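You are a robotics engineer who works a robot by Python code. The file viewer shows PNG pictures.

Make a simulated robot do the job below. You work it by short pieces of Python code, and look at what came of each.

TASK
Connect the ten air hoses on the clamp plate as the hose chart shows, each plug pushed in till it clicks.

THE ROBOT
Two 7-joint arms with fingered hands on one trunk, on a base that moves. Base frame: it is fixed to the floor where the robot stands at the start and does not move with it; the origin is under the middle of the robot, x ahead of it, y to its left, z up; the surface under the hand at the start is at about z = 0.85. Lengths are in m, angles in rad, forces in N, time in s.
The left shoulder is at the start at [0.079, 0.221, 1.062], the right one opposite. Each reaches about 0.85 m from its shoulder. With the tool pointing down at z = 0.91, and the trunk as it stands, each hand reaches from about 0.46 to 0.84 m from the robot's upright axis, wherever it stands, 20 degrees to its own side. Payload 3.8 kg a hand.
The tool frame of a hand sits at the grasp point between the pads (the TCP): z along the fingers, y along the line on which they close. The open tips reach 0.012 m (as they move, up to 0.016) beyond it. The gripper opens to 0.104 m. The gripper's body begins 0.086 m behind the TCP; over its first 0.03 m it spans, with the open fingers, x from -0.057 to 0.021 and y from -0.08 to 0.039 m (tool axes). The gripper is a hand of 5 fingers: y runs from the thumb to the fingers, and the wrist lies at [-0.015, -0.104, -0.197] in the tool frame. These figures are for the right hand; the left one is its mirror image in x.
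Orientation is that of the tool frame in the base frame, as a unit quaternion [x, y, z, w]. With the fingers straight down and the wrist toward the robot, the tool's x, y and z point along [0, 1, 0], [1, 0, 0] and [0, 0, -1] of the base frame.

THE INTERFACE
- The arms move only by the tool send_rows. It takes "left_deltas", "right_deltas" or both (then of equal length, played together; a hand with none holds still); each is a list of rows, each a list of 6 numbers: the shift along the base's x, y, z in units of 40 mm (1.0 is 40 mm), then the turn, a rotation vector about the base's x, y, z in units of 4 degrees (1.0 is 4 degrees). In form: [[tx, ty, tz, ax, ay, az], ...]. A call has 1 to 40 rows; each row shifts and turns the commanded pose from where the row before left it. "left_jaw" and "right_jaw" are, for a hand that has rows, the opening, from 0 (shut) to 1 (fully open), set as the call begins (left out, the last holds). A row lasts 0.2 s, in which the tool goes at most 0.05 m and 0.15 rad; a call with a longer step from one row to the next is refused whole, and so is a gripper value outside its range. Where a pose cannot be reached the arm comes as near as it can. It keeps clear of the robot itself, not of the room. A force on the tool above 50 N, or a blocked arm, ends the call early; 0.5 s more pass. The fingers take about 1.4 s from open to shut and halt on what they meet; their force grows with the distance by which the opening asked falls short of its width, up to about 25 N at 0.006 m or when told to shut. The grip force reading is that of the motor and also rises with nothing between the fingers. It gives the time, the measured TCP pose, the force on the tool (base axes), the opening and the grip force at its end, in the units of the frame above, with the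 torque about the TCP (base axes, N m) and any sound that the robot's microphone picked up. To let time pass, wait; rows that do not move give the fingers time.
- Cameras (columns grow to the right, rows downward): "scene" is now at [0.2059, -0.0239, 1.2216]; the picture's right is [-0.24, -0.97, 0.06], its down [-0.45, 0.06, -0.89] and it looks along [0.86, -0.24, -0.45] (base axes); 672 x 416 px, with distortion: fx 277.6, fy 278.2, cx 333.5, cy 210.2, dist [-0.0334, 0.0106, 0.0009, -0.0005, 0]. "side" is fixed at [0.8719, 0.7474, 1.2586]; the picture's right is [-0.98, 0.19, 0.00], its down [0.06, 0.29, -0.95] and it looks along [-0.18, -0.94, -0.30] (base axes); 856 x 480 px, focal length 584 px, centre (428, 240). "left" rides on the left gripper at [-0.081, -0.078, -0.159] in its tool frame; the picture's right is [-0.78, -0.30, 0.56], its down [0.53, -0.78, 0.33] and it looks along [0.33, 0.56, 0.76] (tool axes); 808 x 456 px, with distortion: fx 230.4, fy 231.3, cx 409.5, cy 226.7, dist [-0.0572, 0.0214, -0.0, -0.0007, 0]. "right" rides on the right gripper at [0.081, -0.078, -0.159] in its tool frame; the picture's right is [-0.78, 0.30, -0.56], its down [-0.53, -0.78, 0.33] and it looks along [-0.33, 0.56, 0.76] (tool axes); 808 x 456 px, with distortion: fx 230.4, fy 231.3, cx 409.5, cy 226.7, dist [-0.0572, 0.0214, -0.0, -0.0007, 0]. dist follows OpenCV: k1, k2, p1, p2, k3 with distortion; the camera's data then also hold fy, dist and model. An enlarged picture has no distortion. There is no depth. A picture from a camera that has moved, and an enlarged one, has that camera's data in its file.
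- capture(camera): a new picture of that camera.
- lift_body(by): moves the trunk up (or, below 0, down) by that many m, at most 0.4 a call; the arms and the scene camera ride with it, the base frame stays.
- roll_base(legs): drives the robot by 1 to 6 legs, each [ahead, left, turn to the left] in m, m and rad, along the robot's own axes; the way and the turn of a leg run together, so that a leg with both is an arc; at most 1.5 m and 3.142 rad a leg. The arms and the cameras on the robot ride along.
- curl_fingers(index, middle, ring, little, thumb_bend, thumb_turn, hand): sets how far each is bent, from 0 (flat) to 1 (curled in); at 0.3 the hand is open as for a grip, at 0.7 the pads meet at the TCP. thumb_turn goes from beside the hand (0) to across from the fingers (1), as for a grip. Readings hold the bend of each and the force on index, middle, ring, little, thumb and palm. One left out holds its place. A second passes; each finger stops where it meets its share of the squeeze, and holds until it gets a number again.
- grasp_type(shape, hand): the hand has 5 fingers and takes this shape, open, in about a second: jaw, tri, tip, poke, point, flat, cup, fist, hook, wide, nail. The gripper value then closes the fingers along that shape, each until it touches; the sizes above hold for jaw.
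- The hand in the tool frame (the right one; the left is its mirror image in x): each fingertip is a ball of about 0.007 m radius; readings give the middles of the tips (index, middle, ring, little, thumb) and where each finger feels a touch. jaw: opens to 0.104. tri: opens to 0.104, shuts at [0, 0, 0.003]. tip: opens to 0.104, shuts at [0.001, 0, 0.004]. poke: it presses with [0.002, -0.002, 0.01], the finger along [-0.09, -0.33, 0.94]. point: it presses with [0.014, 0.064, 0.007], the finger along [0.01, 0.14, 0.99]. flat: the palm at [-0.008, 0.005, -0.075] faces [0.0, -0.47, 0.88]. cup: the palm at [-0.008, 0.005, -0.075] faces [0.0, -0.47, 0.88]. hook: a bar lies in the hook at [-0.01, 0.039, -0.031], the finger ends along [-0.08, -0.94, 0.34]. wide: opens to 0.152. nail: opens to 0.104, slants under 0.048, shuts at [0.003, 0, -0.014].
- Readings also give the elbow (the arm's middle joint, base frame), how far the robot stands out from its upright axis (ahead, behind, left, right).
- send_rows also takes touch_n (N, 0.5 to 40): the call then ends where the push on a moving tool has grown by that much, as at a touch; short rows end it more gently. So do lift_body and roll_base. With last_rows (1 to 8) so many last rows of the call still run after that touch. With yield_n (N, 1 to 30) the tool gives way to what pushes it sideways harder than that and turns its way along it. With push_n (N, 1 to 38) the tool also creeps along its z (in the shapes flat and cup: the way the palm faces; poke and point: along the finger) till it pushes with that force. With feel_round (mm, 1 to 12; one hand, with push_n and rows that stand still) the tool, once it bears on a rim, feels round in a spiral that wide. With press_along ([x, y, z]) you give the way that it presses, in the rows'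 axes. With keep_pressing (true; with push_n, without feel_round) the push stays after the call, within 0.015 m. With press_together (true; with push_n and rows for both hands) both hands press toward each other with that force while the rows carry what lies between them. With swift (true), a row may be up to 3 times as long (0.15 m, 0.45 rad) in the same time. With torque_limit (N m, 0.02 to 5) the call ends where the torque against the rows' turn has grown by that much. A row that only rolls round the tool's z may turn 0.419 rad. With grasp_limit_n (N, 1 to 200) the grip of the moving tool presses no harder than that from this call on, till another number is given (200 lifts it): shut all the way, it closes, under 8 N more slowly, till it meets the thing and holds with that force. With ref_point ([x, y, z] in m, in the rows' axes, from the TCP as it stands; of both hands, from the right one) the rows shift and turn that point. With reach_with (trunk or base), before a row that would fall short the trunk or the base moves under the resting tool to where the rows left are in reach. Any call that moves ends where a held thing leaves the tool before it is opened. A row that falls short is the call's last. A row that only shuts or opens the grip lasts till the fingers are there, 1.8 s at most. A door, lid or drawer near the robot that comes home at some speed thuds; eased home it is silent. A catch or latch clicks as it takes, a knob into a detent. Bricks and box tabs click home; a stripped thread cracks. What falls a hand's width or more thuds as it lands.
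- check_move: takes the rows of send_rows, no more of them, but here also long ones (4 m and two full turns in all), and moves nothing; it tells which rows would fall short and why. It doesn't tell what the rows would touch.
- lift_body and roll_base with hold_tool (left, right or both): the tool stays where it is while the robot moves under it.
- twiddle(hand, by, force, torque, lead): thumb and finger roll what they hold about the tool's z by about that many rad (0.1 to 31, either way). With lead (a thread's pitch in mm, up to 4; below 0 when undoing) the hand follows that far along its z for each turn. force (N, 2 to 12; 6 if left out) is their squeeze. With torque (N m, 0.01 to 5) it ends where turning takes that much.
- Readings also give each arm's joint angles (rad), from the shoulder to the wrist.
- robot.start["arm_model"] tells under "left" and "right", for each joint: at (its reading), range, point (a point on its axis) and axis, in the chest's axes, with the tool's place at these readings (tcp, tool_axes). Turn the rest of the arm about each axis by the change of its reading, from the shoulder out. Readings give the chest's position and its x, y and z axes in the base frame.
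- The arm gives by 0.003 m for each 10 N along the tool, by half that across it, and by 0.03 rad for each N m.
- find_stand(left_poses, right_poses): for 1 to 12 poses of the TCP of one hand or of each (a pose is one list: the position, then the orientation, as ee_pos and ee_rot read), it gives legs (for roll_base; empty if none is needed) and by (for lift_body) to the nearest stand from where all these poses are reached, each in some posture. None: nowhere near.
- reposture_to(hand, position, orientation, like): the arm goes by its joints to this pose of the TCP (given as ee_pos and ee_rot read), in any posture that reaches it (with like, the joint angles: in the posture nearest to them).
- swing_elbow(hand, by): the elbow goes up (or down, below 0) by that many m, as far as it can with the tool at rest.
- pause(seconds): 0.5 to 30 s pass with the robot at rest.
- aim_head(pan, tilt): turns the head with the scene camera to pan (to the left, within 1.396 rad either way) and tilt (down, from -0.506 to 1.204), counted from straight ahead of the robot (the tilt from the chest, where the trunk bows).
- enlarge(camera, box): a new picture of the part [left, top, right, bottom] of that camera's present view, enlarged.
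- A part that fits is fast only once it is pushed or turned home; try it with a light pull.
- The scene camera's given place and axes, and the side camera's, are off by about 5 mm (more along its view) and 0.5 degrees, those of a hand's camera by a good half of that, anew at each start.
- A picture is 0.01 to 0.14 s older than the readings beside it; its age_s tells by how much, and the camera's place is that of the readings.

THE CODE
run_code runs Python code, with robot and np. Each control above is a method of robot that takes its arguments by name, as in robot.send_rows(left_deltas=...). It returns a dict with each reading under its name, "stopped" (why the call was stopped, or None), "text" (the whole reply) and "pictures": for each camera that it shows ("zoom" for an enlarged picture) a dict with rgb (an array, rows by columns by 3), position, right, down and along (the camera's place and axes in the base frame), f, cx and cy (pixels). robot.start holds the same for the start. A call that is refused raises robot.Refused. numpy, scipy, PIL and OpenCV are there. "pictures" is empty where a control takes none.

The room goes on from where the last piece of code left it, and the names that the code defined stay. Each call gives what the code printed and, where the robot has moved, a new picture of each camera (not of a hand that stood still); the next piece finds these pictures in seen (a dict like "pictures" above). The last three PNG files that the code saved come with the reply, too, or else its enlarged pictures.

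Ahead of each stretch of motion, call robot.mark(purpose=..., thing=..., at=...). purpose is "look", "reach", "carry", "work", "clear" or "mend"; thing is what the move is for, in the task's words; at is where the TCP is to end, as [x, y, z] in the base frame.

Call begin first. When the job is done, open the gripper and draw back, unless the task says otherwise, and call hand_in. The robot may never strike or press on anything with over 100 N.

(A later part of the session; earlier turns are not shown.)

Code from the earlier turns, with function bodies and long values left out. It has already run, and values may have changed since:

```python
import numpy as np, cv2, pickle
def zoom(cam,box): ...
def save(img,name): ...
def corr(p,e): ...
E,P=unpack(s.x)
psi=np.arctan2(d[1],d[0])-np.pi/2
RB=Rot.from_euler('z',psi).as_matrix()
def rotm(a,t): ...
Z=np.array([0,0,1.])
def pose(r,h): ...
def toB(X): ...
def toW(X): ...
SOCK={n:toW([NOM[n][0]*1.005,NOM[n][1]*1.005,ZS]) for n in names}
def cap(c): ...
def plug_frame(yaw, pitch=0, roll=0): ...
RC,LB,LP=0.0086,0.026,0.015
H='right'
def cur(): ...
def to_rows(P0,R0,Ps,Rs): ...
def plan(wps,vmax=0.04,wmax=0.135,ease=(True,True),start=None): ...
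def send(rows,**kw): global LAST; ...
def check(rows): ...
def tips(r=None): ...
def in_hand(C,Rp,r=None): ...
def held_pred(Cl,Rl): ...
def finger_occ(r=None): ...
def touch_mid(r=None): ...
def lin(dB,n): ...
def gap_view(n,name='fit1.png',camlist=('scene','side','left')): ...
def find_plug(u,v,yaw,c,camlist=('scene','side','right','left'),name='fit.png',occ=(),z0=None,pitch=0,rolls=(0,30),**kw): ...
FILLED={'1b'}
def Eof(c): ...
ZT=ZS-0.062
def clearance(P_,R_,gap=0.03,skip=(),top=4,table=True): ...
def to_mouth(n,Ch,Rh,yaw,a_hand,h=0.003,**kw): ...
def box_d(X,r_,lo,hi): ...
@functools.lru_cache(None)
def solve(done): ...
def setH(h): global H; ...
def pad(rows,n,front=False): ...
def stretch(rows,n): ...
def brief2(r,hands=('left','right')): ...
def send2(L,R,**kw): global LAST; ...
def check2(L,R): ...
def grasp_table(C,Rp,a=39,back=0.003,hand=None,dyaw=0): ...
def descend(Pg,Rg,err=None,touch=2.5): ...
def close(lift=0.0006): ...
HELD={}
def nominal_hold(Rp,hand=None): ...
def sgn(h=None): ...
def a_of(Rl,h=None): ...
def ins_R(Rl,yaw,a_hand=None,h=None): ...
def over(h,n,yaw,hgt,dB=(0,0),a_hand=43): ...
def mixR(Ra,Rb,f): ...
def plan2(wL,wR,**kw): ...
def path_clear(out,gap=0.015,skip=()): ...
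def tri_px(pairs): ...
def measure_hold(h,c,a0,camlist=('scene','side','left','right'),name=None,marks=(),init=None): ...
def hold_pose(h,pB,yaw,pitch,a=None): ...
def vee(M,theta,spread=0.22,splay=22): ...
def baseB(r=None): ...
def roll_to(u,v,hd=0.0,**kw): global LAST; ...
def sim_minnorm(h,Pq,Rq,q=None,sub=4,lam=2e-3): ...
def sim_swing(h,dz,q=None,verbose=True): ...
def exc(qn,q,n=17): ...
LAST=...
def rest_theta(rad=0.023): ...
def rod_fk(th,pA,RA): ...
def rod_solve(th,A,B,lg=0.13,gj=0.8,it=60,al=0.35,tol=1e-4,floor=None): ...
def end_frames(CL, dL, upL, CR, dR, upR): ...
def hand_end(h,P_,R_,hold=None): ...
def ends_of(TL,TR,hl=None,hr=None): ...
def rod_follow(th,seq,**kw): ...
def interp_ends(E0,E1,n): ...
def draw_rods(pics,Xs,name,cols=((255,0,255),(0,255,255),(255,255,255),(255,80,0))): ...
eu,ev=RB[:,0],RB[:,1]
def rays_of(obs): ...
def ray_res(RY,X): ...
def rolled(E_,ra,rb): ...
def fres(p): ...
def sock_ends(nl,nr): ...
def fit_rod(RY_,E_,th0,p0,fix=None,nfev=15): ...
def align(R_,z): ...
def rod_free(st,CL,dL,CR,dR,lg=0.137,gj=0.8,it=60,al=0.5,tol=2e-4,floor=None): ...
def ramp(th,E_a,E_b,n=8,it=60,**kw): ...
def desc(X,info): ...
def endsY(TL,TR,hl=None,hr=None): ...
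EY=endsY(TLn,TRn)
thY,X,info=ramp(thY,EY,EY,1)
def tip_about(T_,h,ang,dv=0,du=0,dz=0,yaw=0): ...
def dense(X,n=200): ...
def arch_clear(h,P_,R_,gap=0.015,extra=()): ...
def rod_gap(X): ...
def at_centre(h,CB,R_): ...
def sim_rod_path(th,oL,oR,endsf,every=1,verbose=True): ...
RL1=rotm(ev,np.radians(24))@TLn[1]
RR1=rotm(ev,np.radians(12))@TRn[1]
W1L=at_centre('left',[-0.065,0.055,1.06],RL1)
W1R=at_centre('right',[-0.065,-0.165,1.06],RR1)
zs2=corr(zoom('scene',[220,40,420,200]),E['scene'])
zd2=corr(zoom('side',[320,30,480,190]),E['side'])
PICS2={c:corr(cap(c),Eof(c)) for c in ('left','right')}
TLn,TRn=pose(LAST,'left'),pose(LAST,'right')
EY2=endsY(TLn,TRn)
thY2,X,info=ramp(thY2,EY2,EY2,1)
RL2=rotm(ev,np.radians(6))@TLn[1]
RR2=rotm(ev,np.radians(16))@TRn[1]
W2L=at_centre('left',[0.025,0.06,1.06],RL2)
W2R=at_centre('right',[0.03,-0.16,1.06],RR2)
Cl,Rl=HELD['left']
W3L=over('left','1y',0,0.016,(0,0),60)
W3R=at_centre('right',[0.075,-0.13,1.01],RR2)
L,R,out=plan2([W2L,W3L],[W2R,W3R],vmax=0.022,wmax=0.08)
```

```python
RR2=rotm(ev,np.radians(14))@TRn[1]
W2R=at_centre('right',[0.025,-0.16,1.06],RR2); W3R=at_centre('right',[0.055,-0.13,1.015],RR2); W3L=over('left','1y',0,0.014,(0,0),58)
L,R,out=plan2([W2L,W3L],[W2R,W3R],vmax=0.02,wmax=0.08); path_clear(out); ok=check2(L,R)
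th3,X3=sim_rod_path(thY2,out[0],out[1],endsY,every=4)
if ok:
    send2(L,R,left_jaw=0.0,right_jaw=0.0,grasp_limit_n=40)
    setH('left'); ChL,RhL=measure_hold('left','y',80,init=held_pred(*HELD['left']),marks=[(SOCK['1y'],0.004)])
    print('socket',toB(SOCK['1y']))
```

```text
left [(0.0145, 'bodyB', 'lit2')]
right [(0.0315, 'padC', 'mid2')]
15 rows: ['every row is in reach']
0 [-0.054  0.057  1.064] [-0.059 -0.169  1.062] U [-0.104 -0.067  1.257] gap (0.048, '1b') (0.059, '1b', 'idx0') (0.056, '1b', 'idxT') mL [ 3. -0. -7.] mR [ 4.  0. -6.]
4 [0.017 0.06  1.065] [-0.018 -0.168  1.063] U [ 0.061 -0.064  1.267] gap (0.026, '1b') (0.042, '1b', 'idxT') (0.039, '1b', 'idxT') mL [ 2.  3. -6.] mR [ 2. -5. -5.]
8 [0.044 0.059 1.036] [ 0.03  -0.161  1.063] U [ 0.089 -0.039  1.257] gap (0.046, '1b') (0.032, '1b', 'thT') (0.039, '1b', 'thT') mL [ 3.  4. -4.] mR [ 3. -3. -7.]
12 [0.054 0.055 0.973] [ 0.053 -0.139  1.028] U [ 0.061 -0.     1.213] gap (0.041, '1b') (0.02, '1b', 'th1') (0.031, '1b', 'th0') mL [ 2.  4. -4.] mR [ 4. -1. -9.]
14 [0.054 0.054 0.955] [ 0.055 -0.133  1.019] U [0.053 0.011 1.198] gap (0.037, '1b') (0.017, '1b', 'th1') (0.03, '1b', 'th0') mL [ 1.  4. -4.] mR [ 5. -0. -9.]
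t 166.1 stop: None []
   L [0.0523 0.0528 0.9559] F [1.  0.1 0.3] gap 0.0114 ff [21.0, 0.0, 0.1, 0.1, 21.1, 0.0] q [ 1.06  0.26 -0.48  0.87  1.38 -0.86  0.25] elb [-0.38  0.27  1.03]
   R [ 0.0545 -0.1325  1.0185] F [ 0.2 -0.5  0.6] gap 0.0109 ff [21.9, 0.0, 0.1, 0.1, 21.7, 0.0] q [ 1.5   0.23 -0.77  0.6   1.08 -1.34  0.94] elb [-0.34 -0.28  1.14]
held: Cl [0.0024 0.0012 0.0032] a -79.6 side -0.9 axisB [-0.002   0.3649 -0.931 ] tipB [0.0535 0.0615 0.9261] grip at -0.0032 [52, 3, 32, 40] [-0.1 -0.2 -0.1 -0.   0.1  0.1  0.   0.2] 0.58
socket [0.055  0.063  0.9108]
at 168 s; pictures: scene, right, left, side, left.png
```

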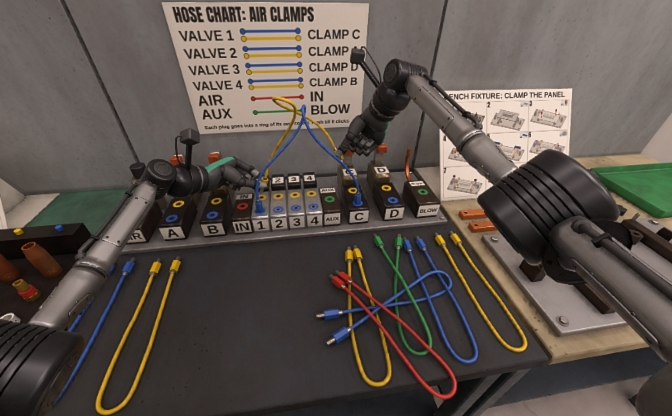

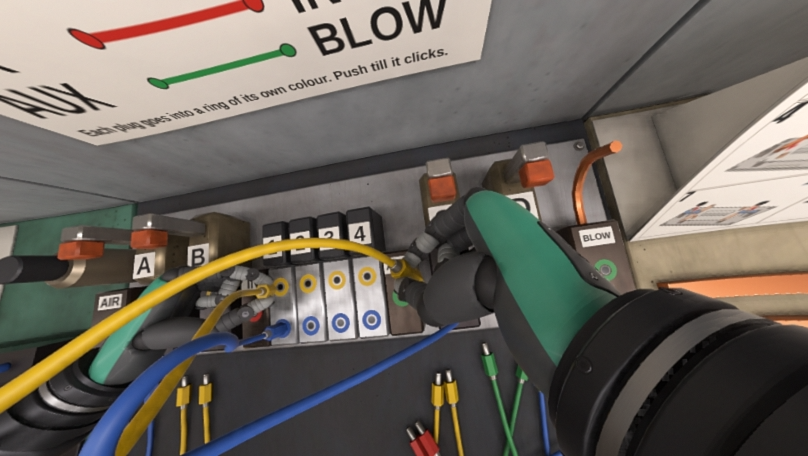

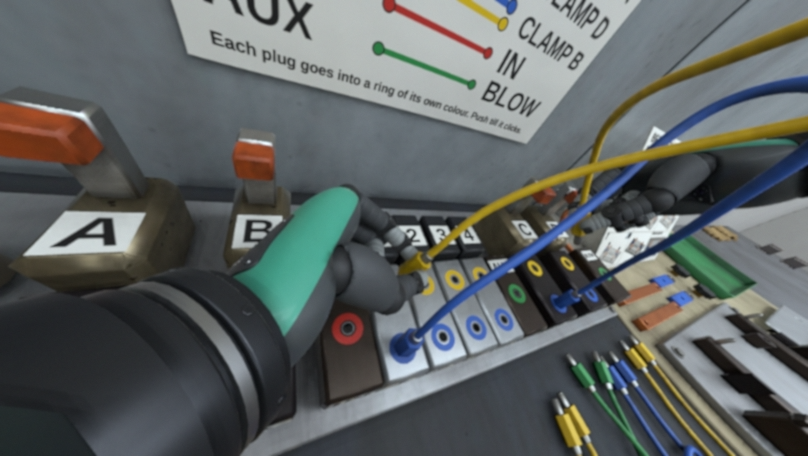

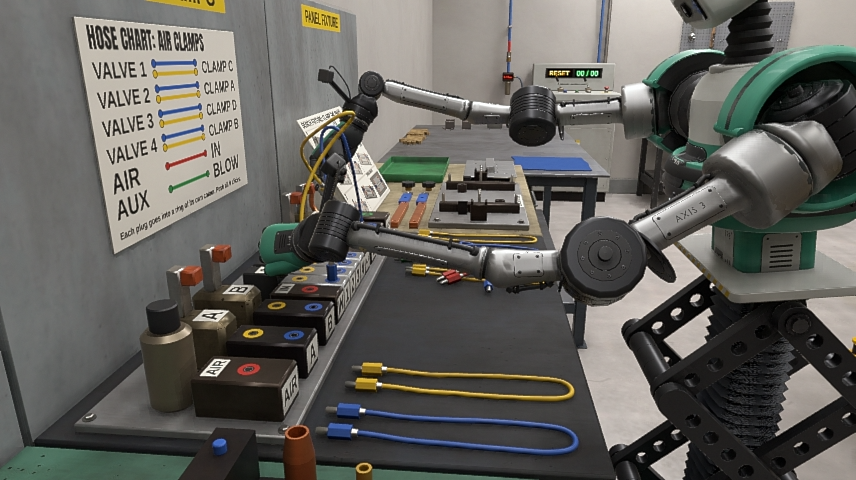

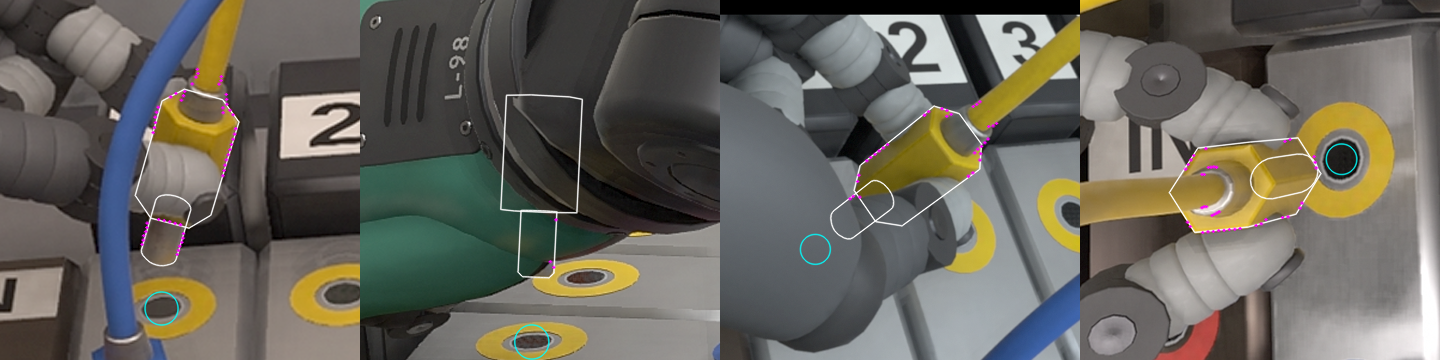

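```python
setH('left'); robot.mark(purpose='work',thing='yellow plug into valve 1',at=[float(x) for x in SOCK['1y']+[0,0,0.016]])
to_mouth('1y',ChL,RhL,0,59,h=0.0035,jaw=0.0,grasp_limit_n=40,touch_n=4)
ChL,RhL=measure_hold('left','y',80,camlist=('scene','left','right'),init=held_pred(*HELD['left']),marks=[(SOCK['1y'],0.004)])
def feed2(n,Ch,Rh,a_end,depth=0.010,step=0.0015,s0=0.003,s1=0.008):
    Pc,Rc=cur(); d=Rh[:,2]; L=LB/2+LP; g=Pc+Rc@touch_mid(); Lg=(Ch+d*L-g)@d; gp=Ch+d*L-d*Lg; gl=Rc.T@(gp-Pc)
    a0=np.degrees(np.arctan2(sgn()*Rc[2,0],-Rc[2,2])); S=SOCK[n]; tip0=Ch+d*L; h0=tip0[2]-S[2]; Ps=[];Rs=[]
    for h in np.linspace(h0,-depth,int(np.ceil((h0+depth)/step))+1)[1:]:
        k=np.clip((h0-h)/max(h0-0.0005,0.001),0,1); xy=tip0[:2]+(S[:2]-tip0[:2])*k
        f=np.clip((-h-s0)/(s1-s0),0,1); dd=d*(1-f)+(-Z)*f; dd/=np.linalg.norm(dd)
        e=np.clip((-h-s0+0.001)/(depth-s0+0.001),0,1); R_=Rc@rotm([0,1,0],-sgn()*np.radians((a0-a_end)*e))
        Ps.append(np.r_[xy,S[2]+h]-dd*Lg-R_@gl); Rs.append(R_)
    print('hand tilt %.1f -> %.1f'%(a0,np.degrees(np.arctan2(sgn()*Rs[-1][2,0],-Rs[-1][2,2]))),[clearance(P_,R_,0.015,top=1)[0] for P_,R_ in list(zip(Ps,Rs))[2::2]],'seated',clearance(Ps[-1]-Z*(LP-depth+0.001),Rs[-1],0.015,top=1))
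    return to_rows(Pc,Rc,Ps,Rs),Ps
rows,Ps=feed2('1y',ChL,RhL,45); print(toB(np.array(Ps)))
```

```text
t 169.1 stop: None | tcpB [0.0543 0.0554 0.9441] F [ 0.2  0.4 -0.1] gap 0.0114 ff [20.9, 0.0, 0.0, 0.1, 21.0, 0.0] q [ 1.06  0.24 -0.46  0.82  1.41 -0.85  0.2 ] []
err [ 0.0006  0.0008 -0.0001]
held: Cl [0.0018 0.0008 0.0038] a -79.6 side -1.3 axisB [-0.0117  0.3552 -0.9347] tipB [0.0548 0.0631 0.9145] grip at -0.0025 [48, 30, 56] [ 0.1 -0.1  0.1 -0.  -0.2  0.1] 0.55
hand tilt 58.7 -> 45.0 [(0.0041, 'valves', 'lit2'), (0.0037, 'valves', 'lit2'), (0.0065, 'bodyB', 'lit2'), (0.0081, 'bodyB', 'lit2')] seated [(0.0062, 'valves', 'thT')]
[[0.0544 0.0554 0.9427]
 [0.0544 0.0554 0.9414]
 [0.0545 0.0553 0.94  ]
 [0.0545 0.0553 0.9386]
 [0.0544 0.0556 0.9375]
 [0.0544 0.0584 0.9371]
 [0.0543 0.0614 0.9365]
 [0.0541 0.0643 0.9356]
 [0.0541 0.0659 0.9344]
 [0.0541 0.0658 0.9331]]
at 171 s; pictures: scene, left, side, left.png
```

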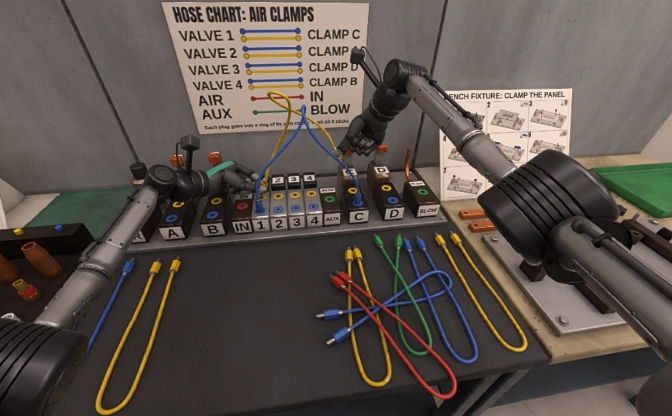

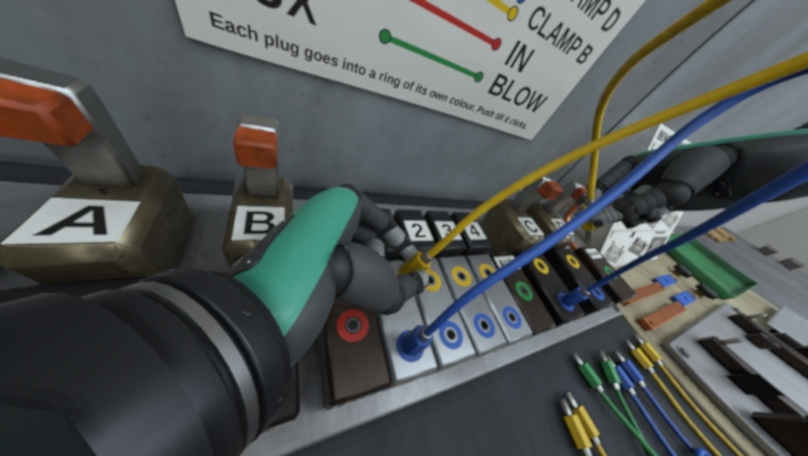

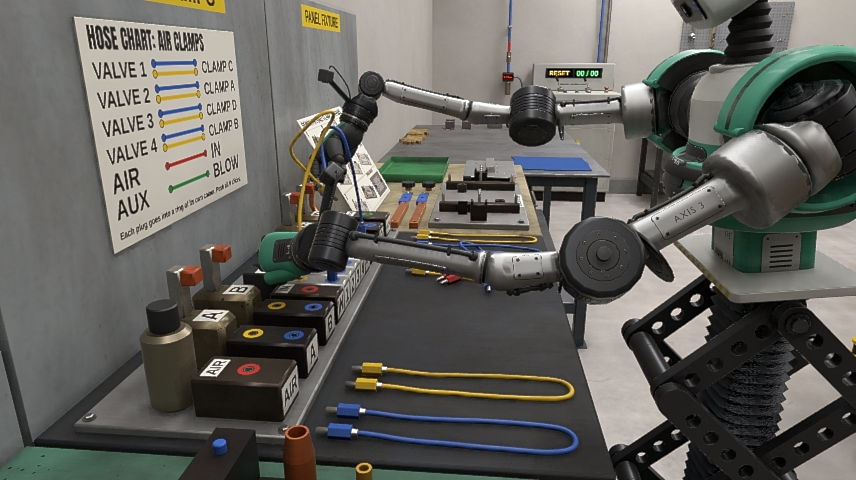

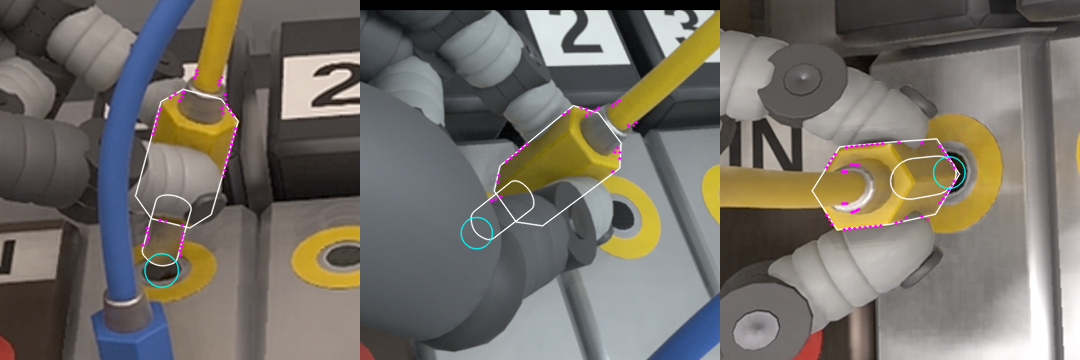

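```python
send(rows+[[0]*6]*2,touch_n=8,jaw=0.0,grasp_limit_n=40)
ChL,RhL=measure_hold('left','y',[50,60],camlist=('scene','left','right'),marks=[(SOCK['1y'],0.004)])
```

```text
t 173.3 stop: None | tcpB [0.0527 0.0665 0.9313] F [ 0.8 -1.8  0. ] gap 0.0104 ff [19.4, 0.0, 0.1, 0.0, 18.8, 0.0] q [ 1.1   0.29 -0.59  0.89  1.21 -0.88  0.32] []
held: Cl [-0.0015  0.0024  0.0027] a -44.8 side -2.3 axisB [-0.0236 -0.0074 -0.9997] tipB [0.0544 0.0634 0.9026] grip at -0.0012 [40, 30, 63] [ 0.1 -0.2  0.   0.  -0.1  0.1] 0.65
at 177 s; pictures: scene, left, side, left.png
```

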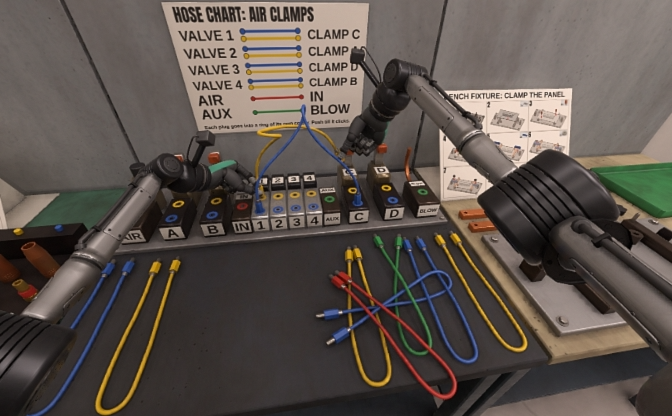

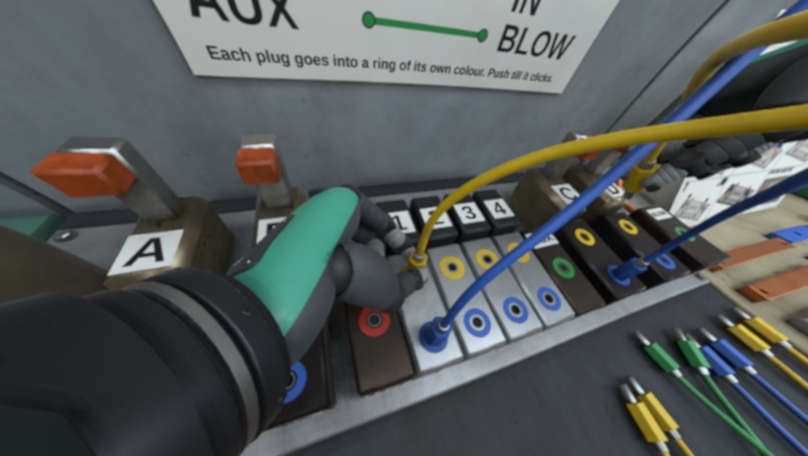

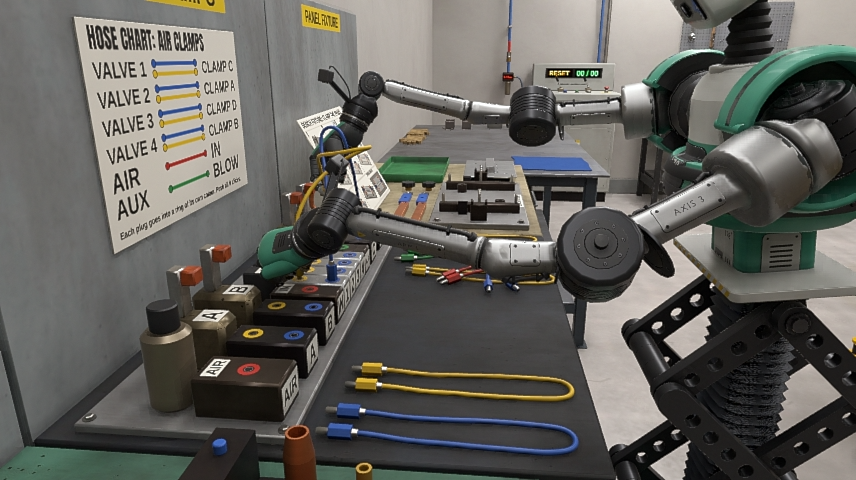

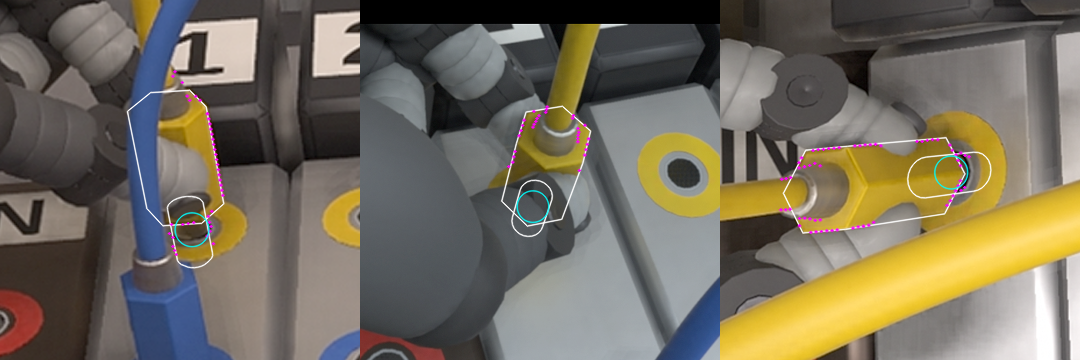

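```python
send(lin([0.0007,-0.001,-0.018],8)+[[0]*6]*2,touch_n=20,jaw=0.0,grasp_limit_n=40)
gap_view('1y',camlist=('scene','left','right'))
```

```text
t 179.2 stop: None | tcpB [0.0541 0.0652 0.9237] F [-1.9 -0.5 12.3] gap 0.0105 ff [20.3, 0.0, 0.1, 0.0, 22.5, 0.1] q [ 1.09  0.27 -0.58  0.85  1.22 -0.85  0.28] ['heard: snap']
at 180 s; pictures: scene, left, side, fit1.png
```

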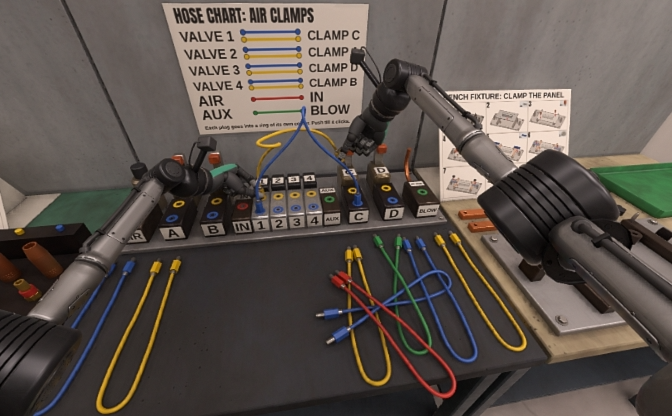

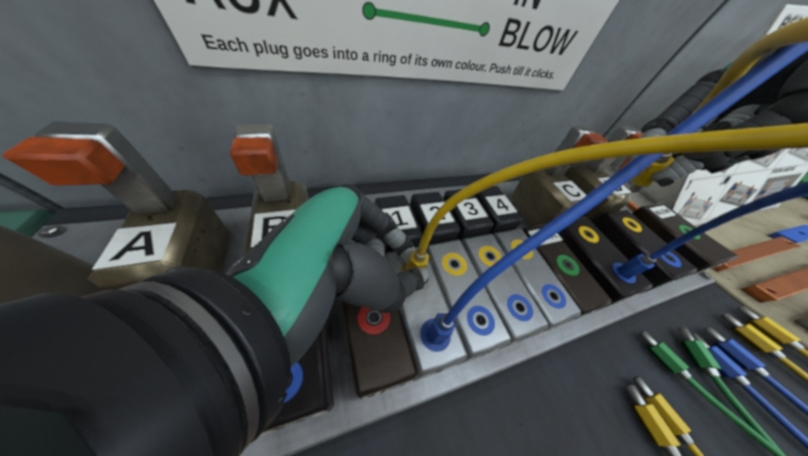

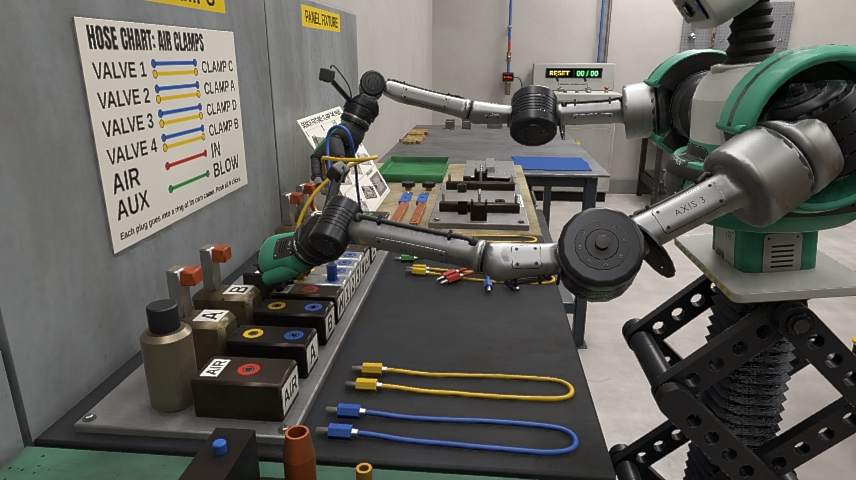

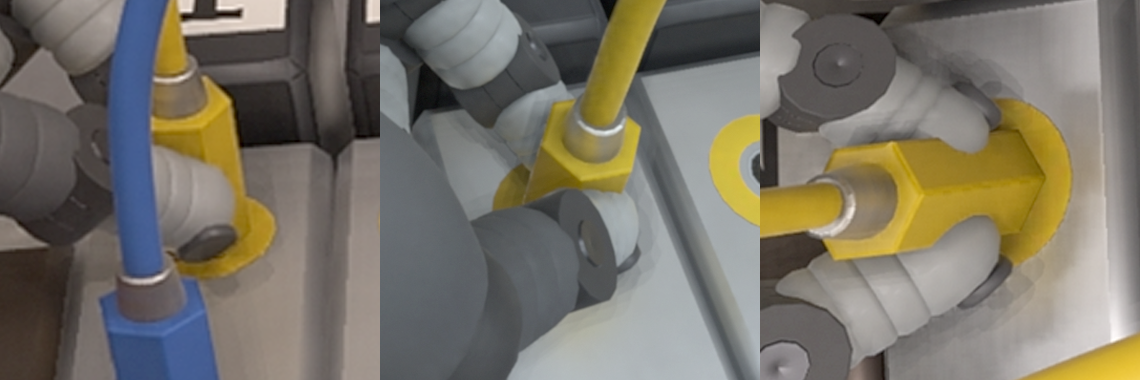

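```python
def Fm(h=None):
    h=h or H; return np.array(LAST.get(h+'_mean force',LAST[h+'_wrist_force']))@RB
def pull_test():
    F=Fm(); z0=cur()[0][2]; dz=(F[2]+4)/1500+0.002
    send(lin([F[0]/3000,F[1]/3000,dz],4)+[[0]*6]*2,jaw=0.0,grasp_limit_n=40); print('  pull',Fm().round(1),'rise',round(cur()[0][2]-z0,4)); return Fm()[2]
pull_test()
gap_view('1y',camlist=('scene','left','right'))
```

```text
t 181.0 stop: None | tcpB [0.0521 0.0644 0.9264] F [ 0.6 -1.1 -2.9] gap 0.0102 ff [20.3, 0.0, 0.1, 0.0, 19.4, 0.0] q [ 1.09  0.28 -0.58  0.89  1.2  -0.87  0.32] []
  pull [ 0.6 -1.1 -2.9] rise 0.0027
at 184 s; pictures: scene, side, fit1.png
```

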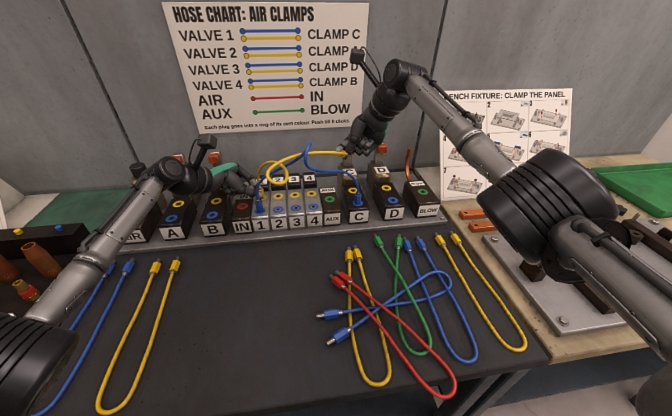

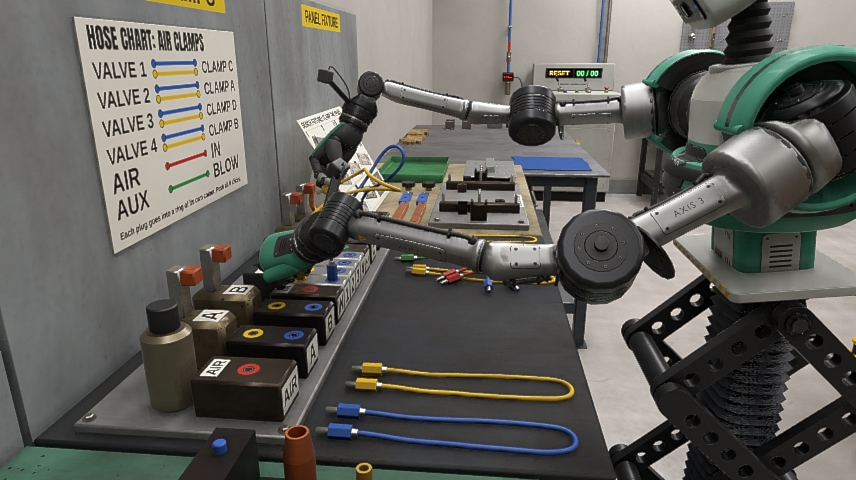

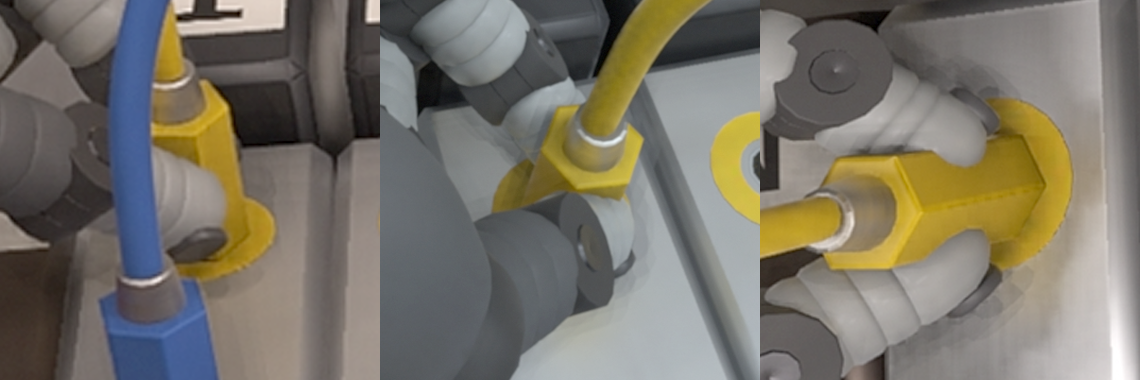

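```python
z=zoom('scene',[230,110,400,216]); save(z['rgb'],'a.png')
z=zoom('side',[270,110,450,220]); save(z['rgb'],'b.png')
setH('right'); ChR,RhR=measure_hold('right','y',[70,95,120],camlist=('scene','side','right','left'))
print([l for l in LAST['text'].split('\n') if 'right_touch' in l or 'right_fingertips' in l or 'right_bend' in l or 'right_finger' in l])
```

```text
held: Cl [ 0.0009  0.0029 -0.002 ] a 125.4 side 3.1 axisB [-0.3417 -0.9396 -0.0214] tipB [ 0.047  -0.1597  1.0173] grip at -0.0063 [30, 8, 8, 38] [ 0.1 -0.3  0.1  0.2 -0.  -0.  -0.   0.1] 0.76
['right_finger_gap: 0.0105', 'right_bend: [0.7, 1.0, 1.0, 1.0, 0.68, 0.96]', 'right_finger forces: [24.0, 0.1, 0.0, 0.0, 23.8, 0.1]', 'right_fingertips: [[0.0006, 0.0092, 0.0017], [-0.0072, -0.0018, -0.0574], [-0.025, -0.0046, -0.0647], [-0.0361, -0.0053, -0.07], [0.011, -0.0081, 0.0006]]', 'right_touch: [[0.0021, 0.0081, 0.0023], -, -, -, [0.0095, -0.0049, 0.0013]]']
at 184 s; pictures: a.png, b.png, right.png
```

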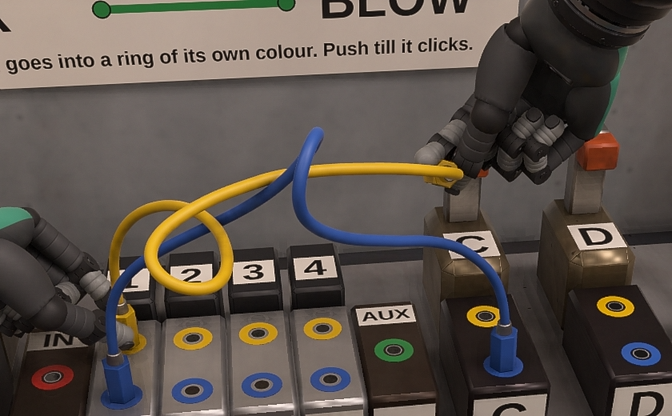

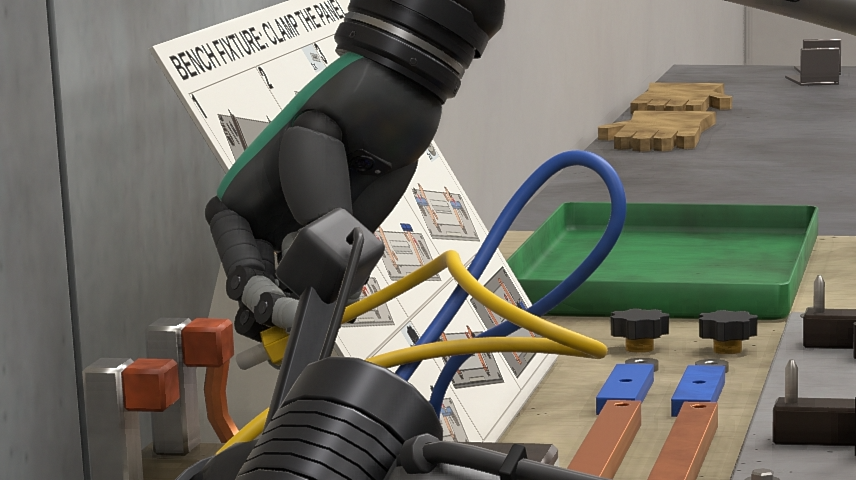

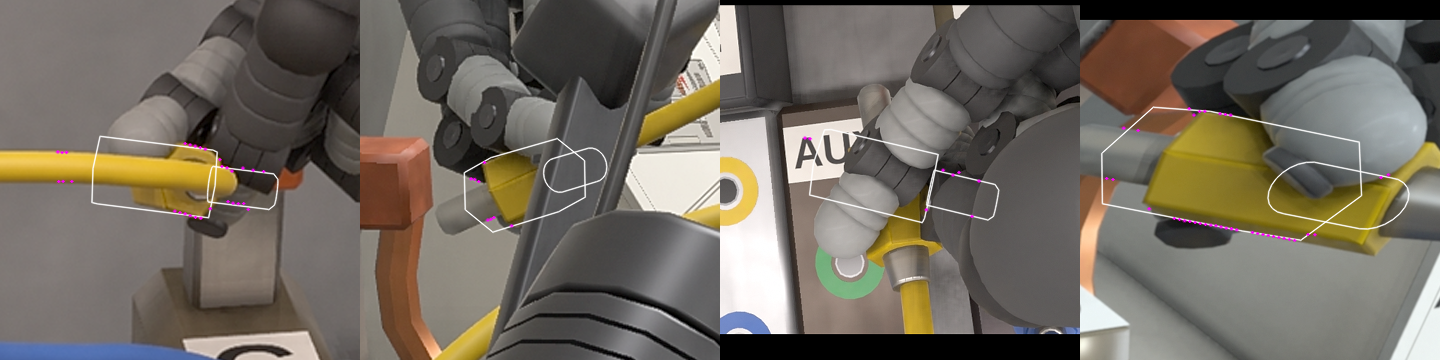

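```python
setH('right'); P_,R_=cur(); g=P_+R_@touch_mid(); gB=toB(g); print(gB,(RB.T@R_).round(2).T)
Cx,Rx=find_plug(gB[0]+0.004,gB[1],0,'y',z0=gB[2]-0.003,pitch=-25,occ=[(o,r_*0.9) for o,r_ in finger_occ()],name='a.png',half=0.045)
Cl,Rl=in_hand(Cx,Rx); print(Cl,Rl[:,2])
T=tips(); print(toB(T)); print([(Rx.T@(t-Cx)).round(4) for t in T])
pr=cap('right'); pl=cap('left'); save(np.vstack([pr['rgb'],pl['rgb']]),'b.png')
```

```text
[ 0.0578 -0.1272  1.0182] [[ 0.56  0.65  0.51]
 [ 0.82 -0.34 -0.46]
 [-0.12  0.68 -0.73]]
plug [ 0.0648 -0.1361  1.0137] yaw -9.8 pitch -28.0 roll 13.3 [14, 9, 5, 31] [-0.2  0.1 -0.1 -0.2  0.2  0.  -0.   0. ] 1.12
[ 0.0016  0.0124 -0.0018] [0.1515 0.9797 0.1312]
[[ 0.0611 -0.1332  1.0121]
 [ 0.053  -0.1213  1.0262]]
[array([ 0.0014, -0.0037, -0.0029]), array([ 0.0133,  0.0014, -0.0184])]
at 184 s; pictures: a.png, b.png
```

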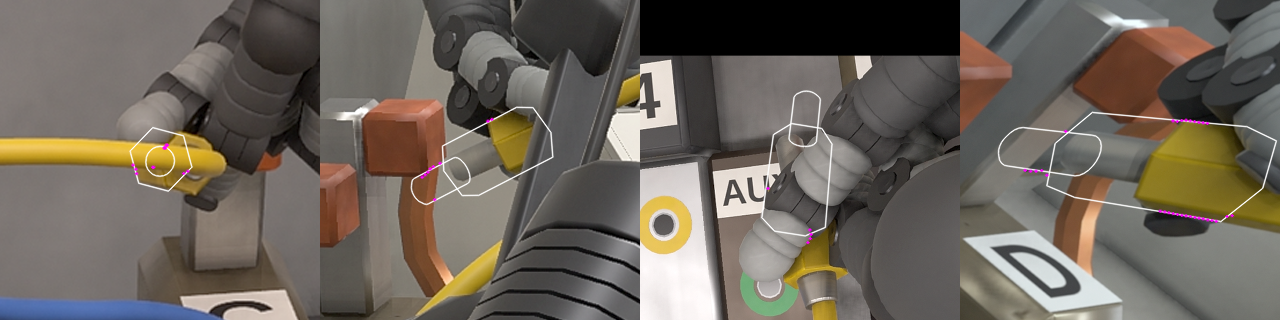

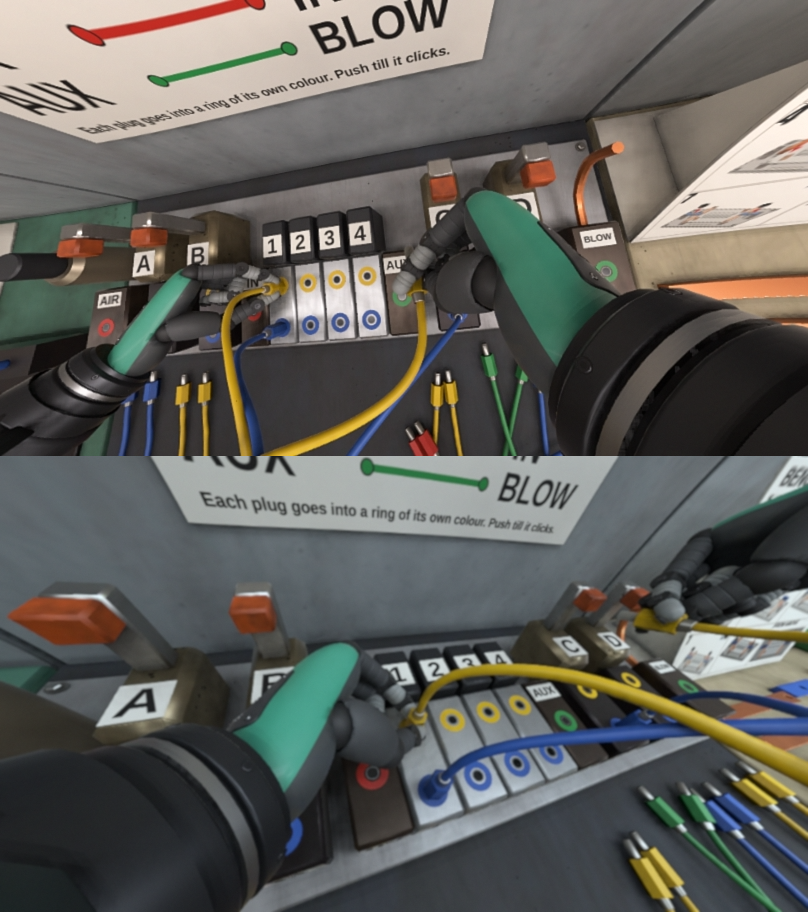

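```python
r=robot.capture(camera='scene'); print([k for k in r.keys()]); print(r['text'][:600])
if 'right_fingertips' not in r:
    LAST=robot.pause(seconds=0.5); r=LAST
print([l for l in r['text'].split('\n') if l.startswith('right') or l.startswith('heard')])
```

```text
['stopped', 'text', 'taken', 'pictures']
taken
['right_ee_pos: [0.8555, -0.3593, 1.0171]', 'right_ee_rot: [0.866, 0.336, 0.165, -0.332]', 'right_wrist_force: [0.3, -0.4, -0.8]', 'right_mean force: [0.17, -0.27, -0.15]', 'right_ft_torque: [0.0, -0.02, -0.02]', 'right_finger_gap: 0.0084', 'right_grip_force: 24.7', 'right_shape: tip', 'right_bend: [0.78, 0.99, 1.0, 1.0, 0.81, 1.0]', 'right_finger forces: [37.8, 0.0, 0.1, 0.0, 61.2, 0.1]', 'right_fingertips: [[0.0062, -0.0152, -0.0063], [-0.0085, 0.0012, -0.0577], [-0.025, -0.0046, -0.0647], [-0.0361, -0.0053, -0.07], [-0.0118, 0.0132, -0.009]]', 'right_touch: [[0.0004, -0.0102, -0.0029], -, -, -, [-0.009, -0.0061, -0.0253]]', 'right_joint angles: [1.508, 0.229, -0.768, 0.585, 1.086, -1.335, 0.923]', 'right_elbow: [0.44, -0.3951, 1.1477]']
at 184 s; pictures: scene, side
```

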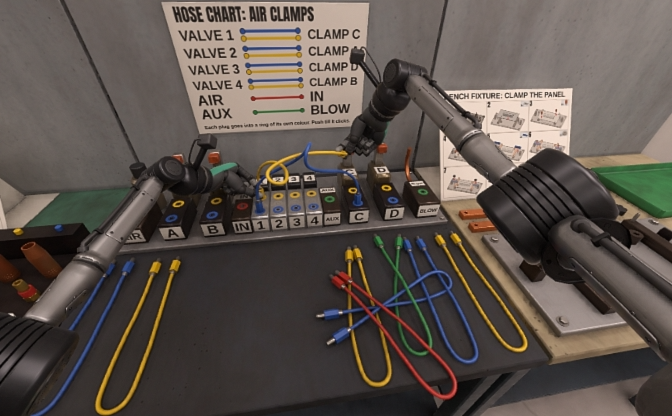

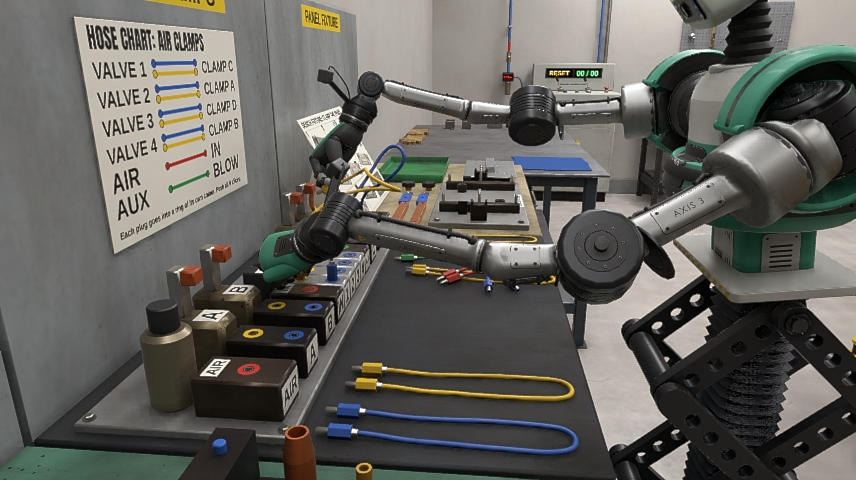

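```python
FILLED.add('1y'); setH('left'); P_,R_=cur()
Rp0=plug_frame(psi); Ppk,Rpk=grasp_table(toW([-0.099,0.285,ZT+0.008]),Rp0,40,0.003,'left')
w=[(P_-R_[:,2]*0.03,R_),(toW([-0.01,0.15,1.0]),None),(toW([-0.12,0.24,1.0]),mixR(R_,Rpk,0.6))]
rows,Pq,Rq=plan(w,vmax=0.035); print(min(clearance(p,r_,0.03,top=1) for p,r_ in zip(Pq,Rq)),min(arch_clear('left',p,r_,0.03) for p,r_ in zip(Pq,Rq))); c=check(rows); print(sim_minnorm('left',Pq,Rq)[-1].round(2))
robot.mark(purpose='clear',thing='yellow plug in valve 1',at=[float(x) for x in w[-1][0]])
send([[0]*6]*2+rows,jaw=0.26)
brief2(LAST)
```

```text
[(0.0034, 'plug1y', 'idxT')] (0.019, '1b', 'th0')
13 rows: every row is in reach
left fingertips at the last pose, as now bent (base frame): [[0.796, 0.039, 1.002], [0.781, 0.067, 1.056], [0.794, 0.076, 1.066], [0.803, 0.082, 1.073], [0.792, 0.054, 0.998]]
[ 0.57  1.07 -0.28  1.87  1.55 -0.93 -0.67]
t 188.3 stop: None | tcpB [-0.1202  0.2427  0.9991] F [-0.2  0.8 -0.4] gap 0.0275 ff [0.1, 0.1, 0.0, 0.0, 0.0, 0.0] q [ 0.56  1.08 -0.29  1.87  1.56 -0.92 -0.67] []
t 188.3 stop: None []
   L [-0.1202  0.2427  0.9991] F [-0.2  0.8 -0.4] gap 0.0275 ff [0.1, 0.1, 0.0, 0.0, 0.0, 0.0] q [ 0.56  1.08 -0.29  1.87  1.56 -0.92 -0.67] elb [-0.54  0.46  1.06]
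   R [ 0.0529 -0.1313  1.018 ] F [ 0.9  0.8 -0.5] gap 0.0086 ff [36.8, 0.1, 0.0, 0.0, 58.1, 0.0] q [ 1.51  0.23 -0.77  0.58  1.09 -1.33  0.92] elb [-0.34 -0.28  1.15]
at 188 s; pictures: scene, left, side
```

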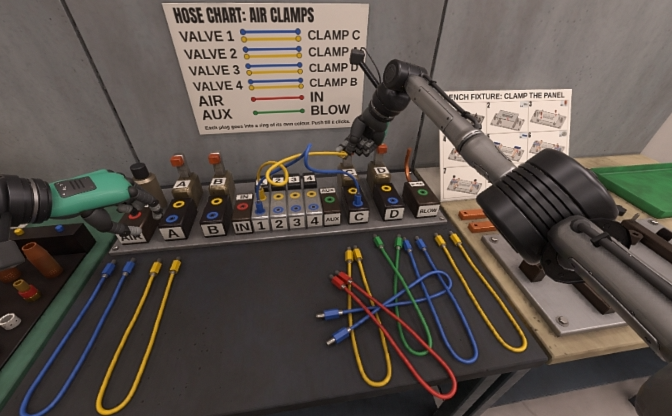

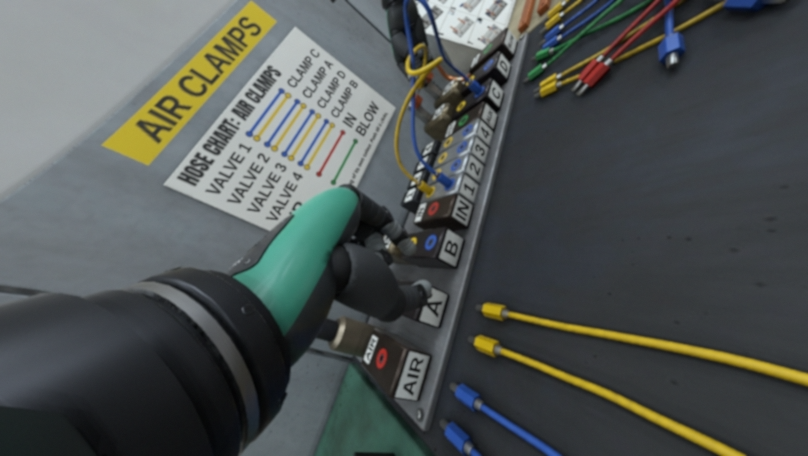

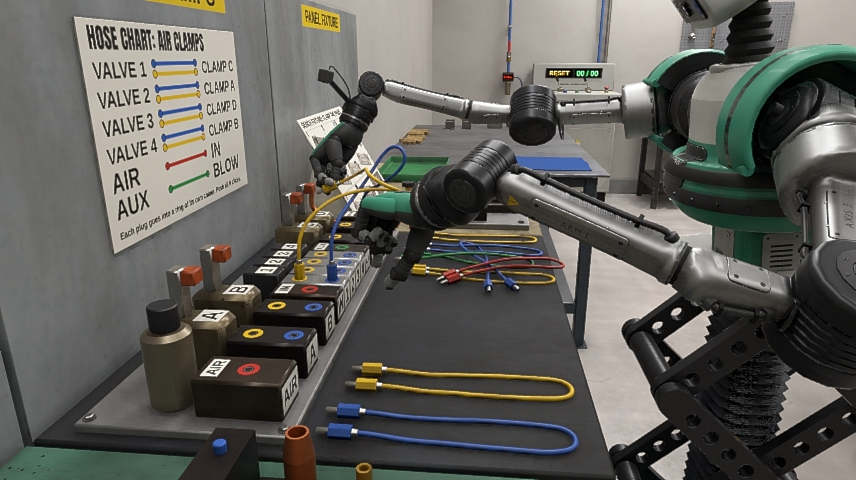

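```python
zs3=corr(zoom('scene',[240,125,380,216]),E['scene']); save(zs3['rgb'],'a.png')
zd3=corr(zoom('side',[270,130,440,290]),E['side']); save(zd3['rgb'],'b.png')
zl3=corr(zoom('left',[340,0,520,200]),Eof('left')); save(zl3['rgb'],'c.png'); print(zs3['rgb'].shape,zd3['rgb'].shape,zl3['rgb'].shape)
```

```text
(416, 672, 3) (480, 856, 3) (455, 808, 3)
at 188 s; pictures: a.png, b.png, c.png
```

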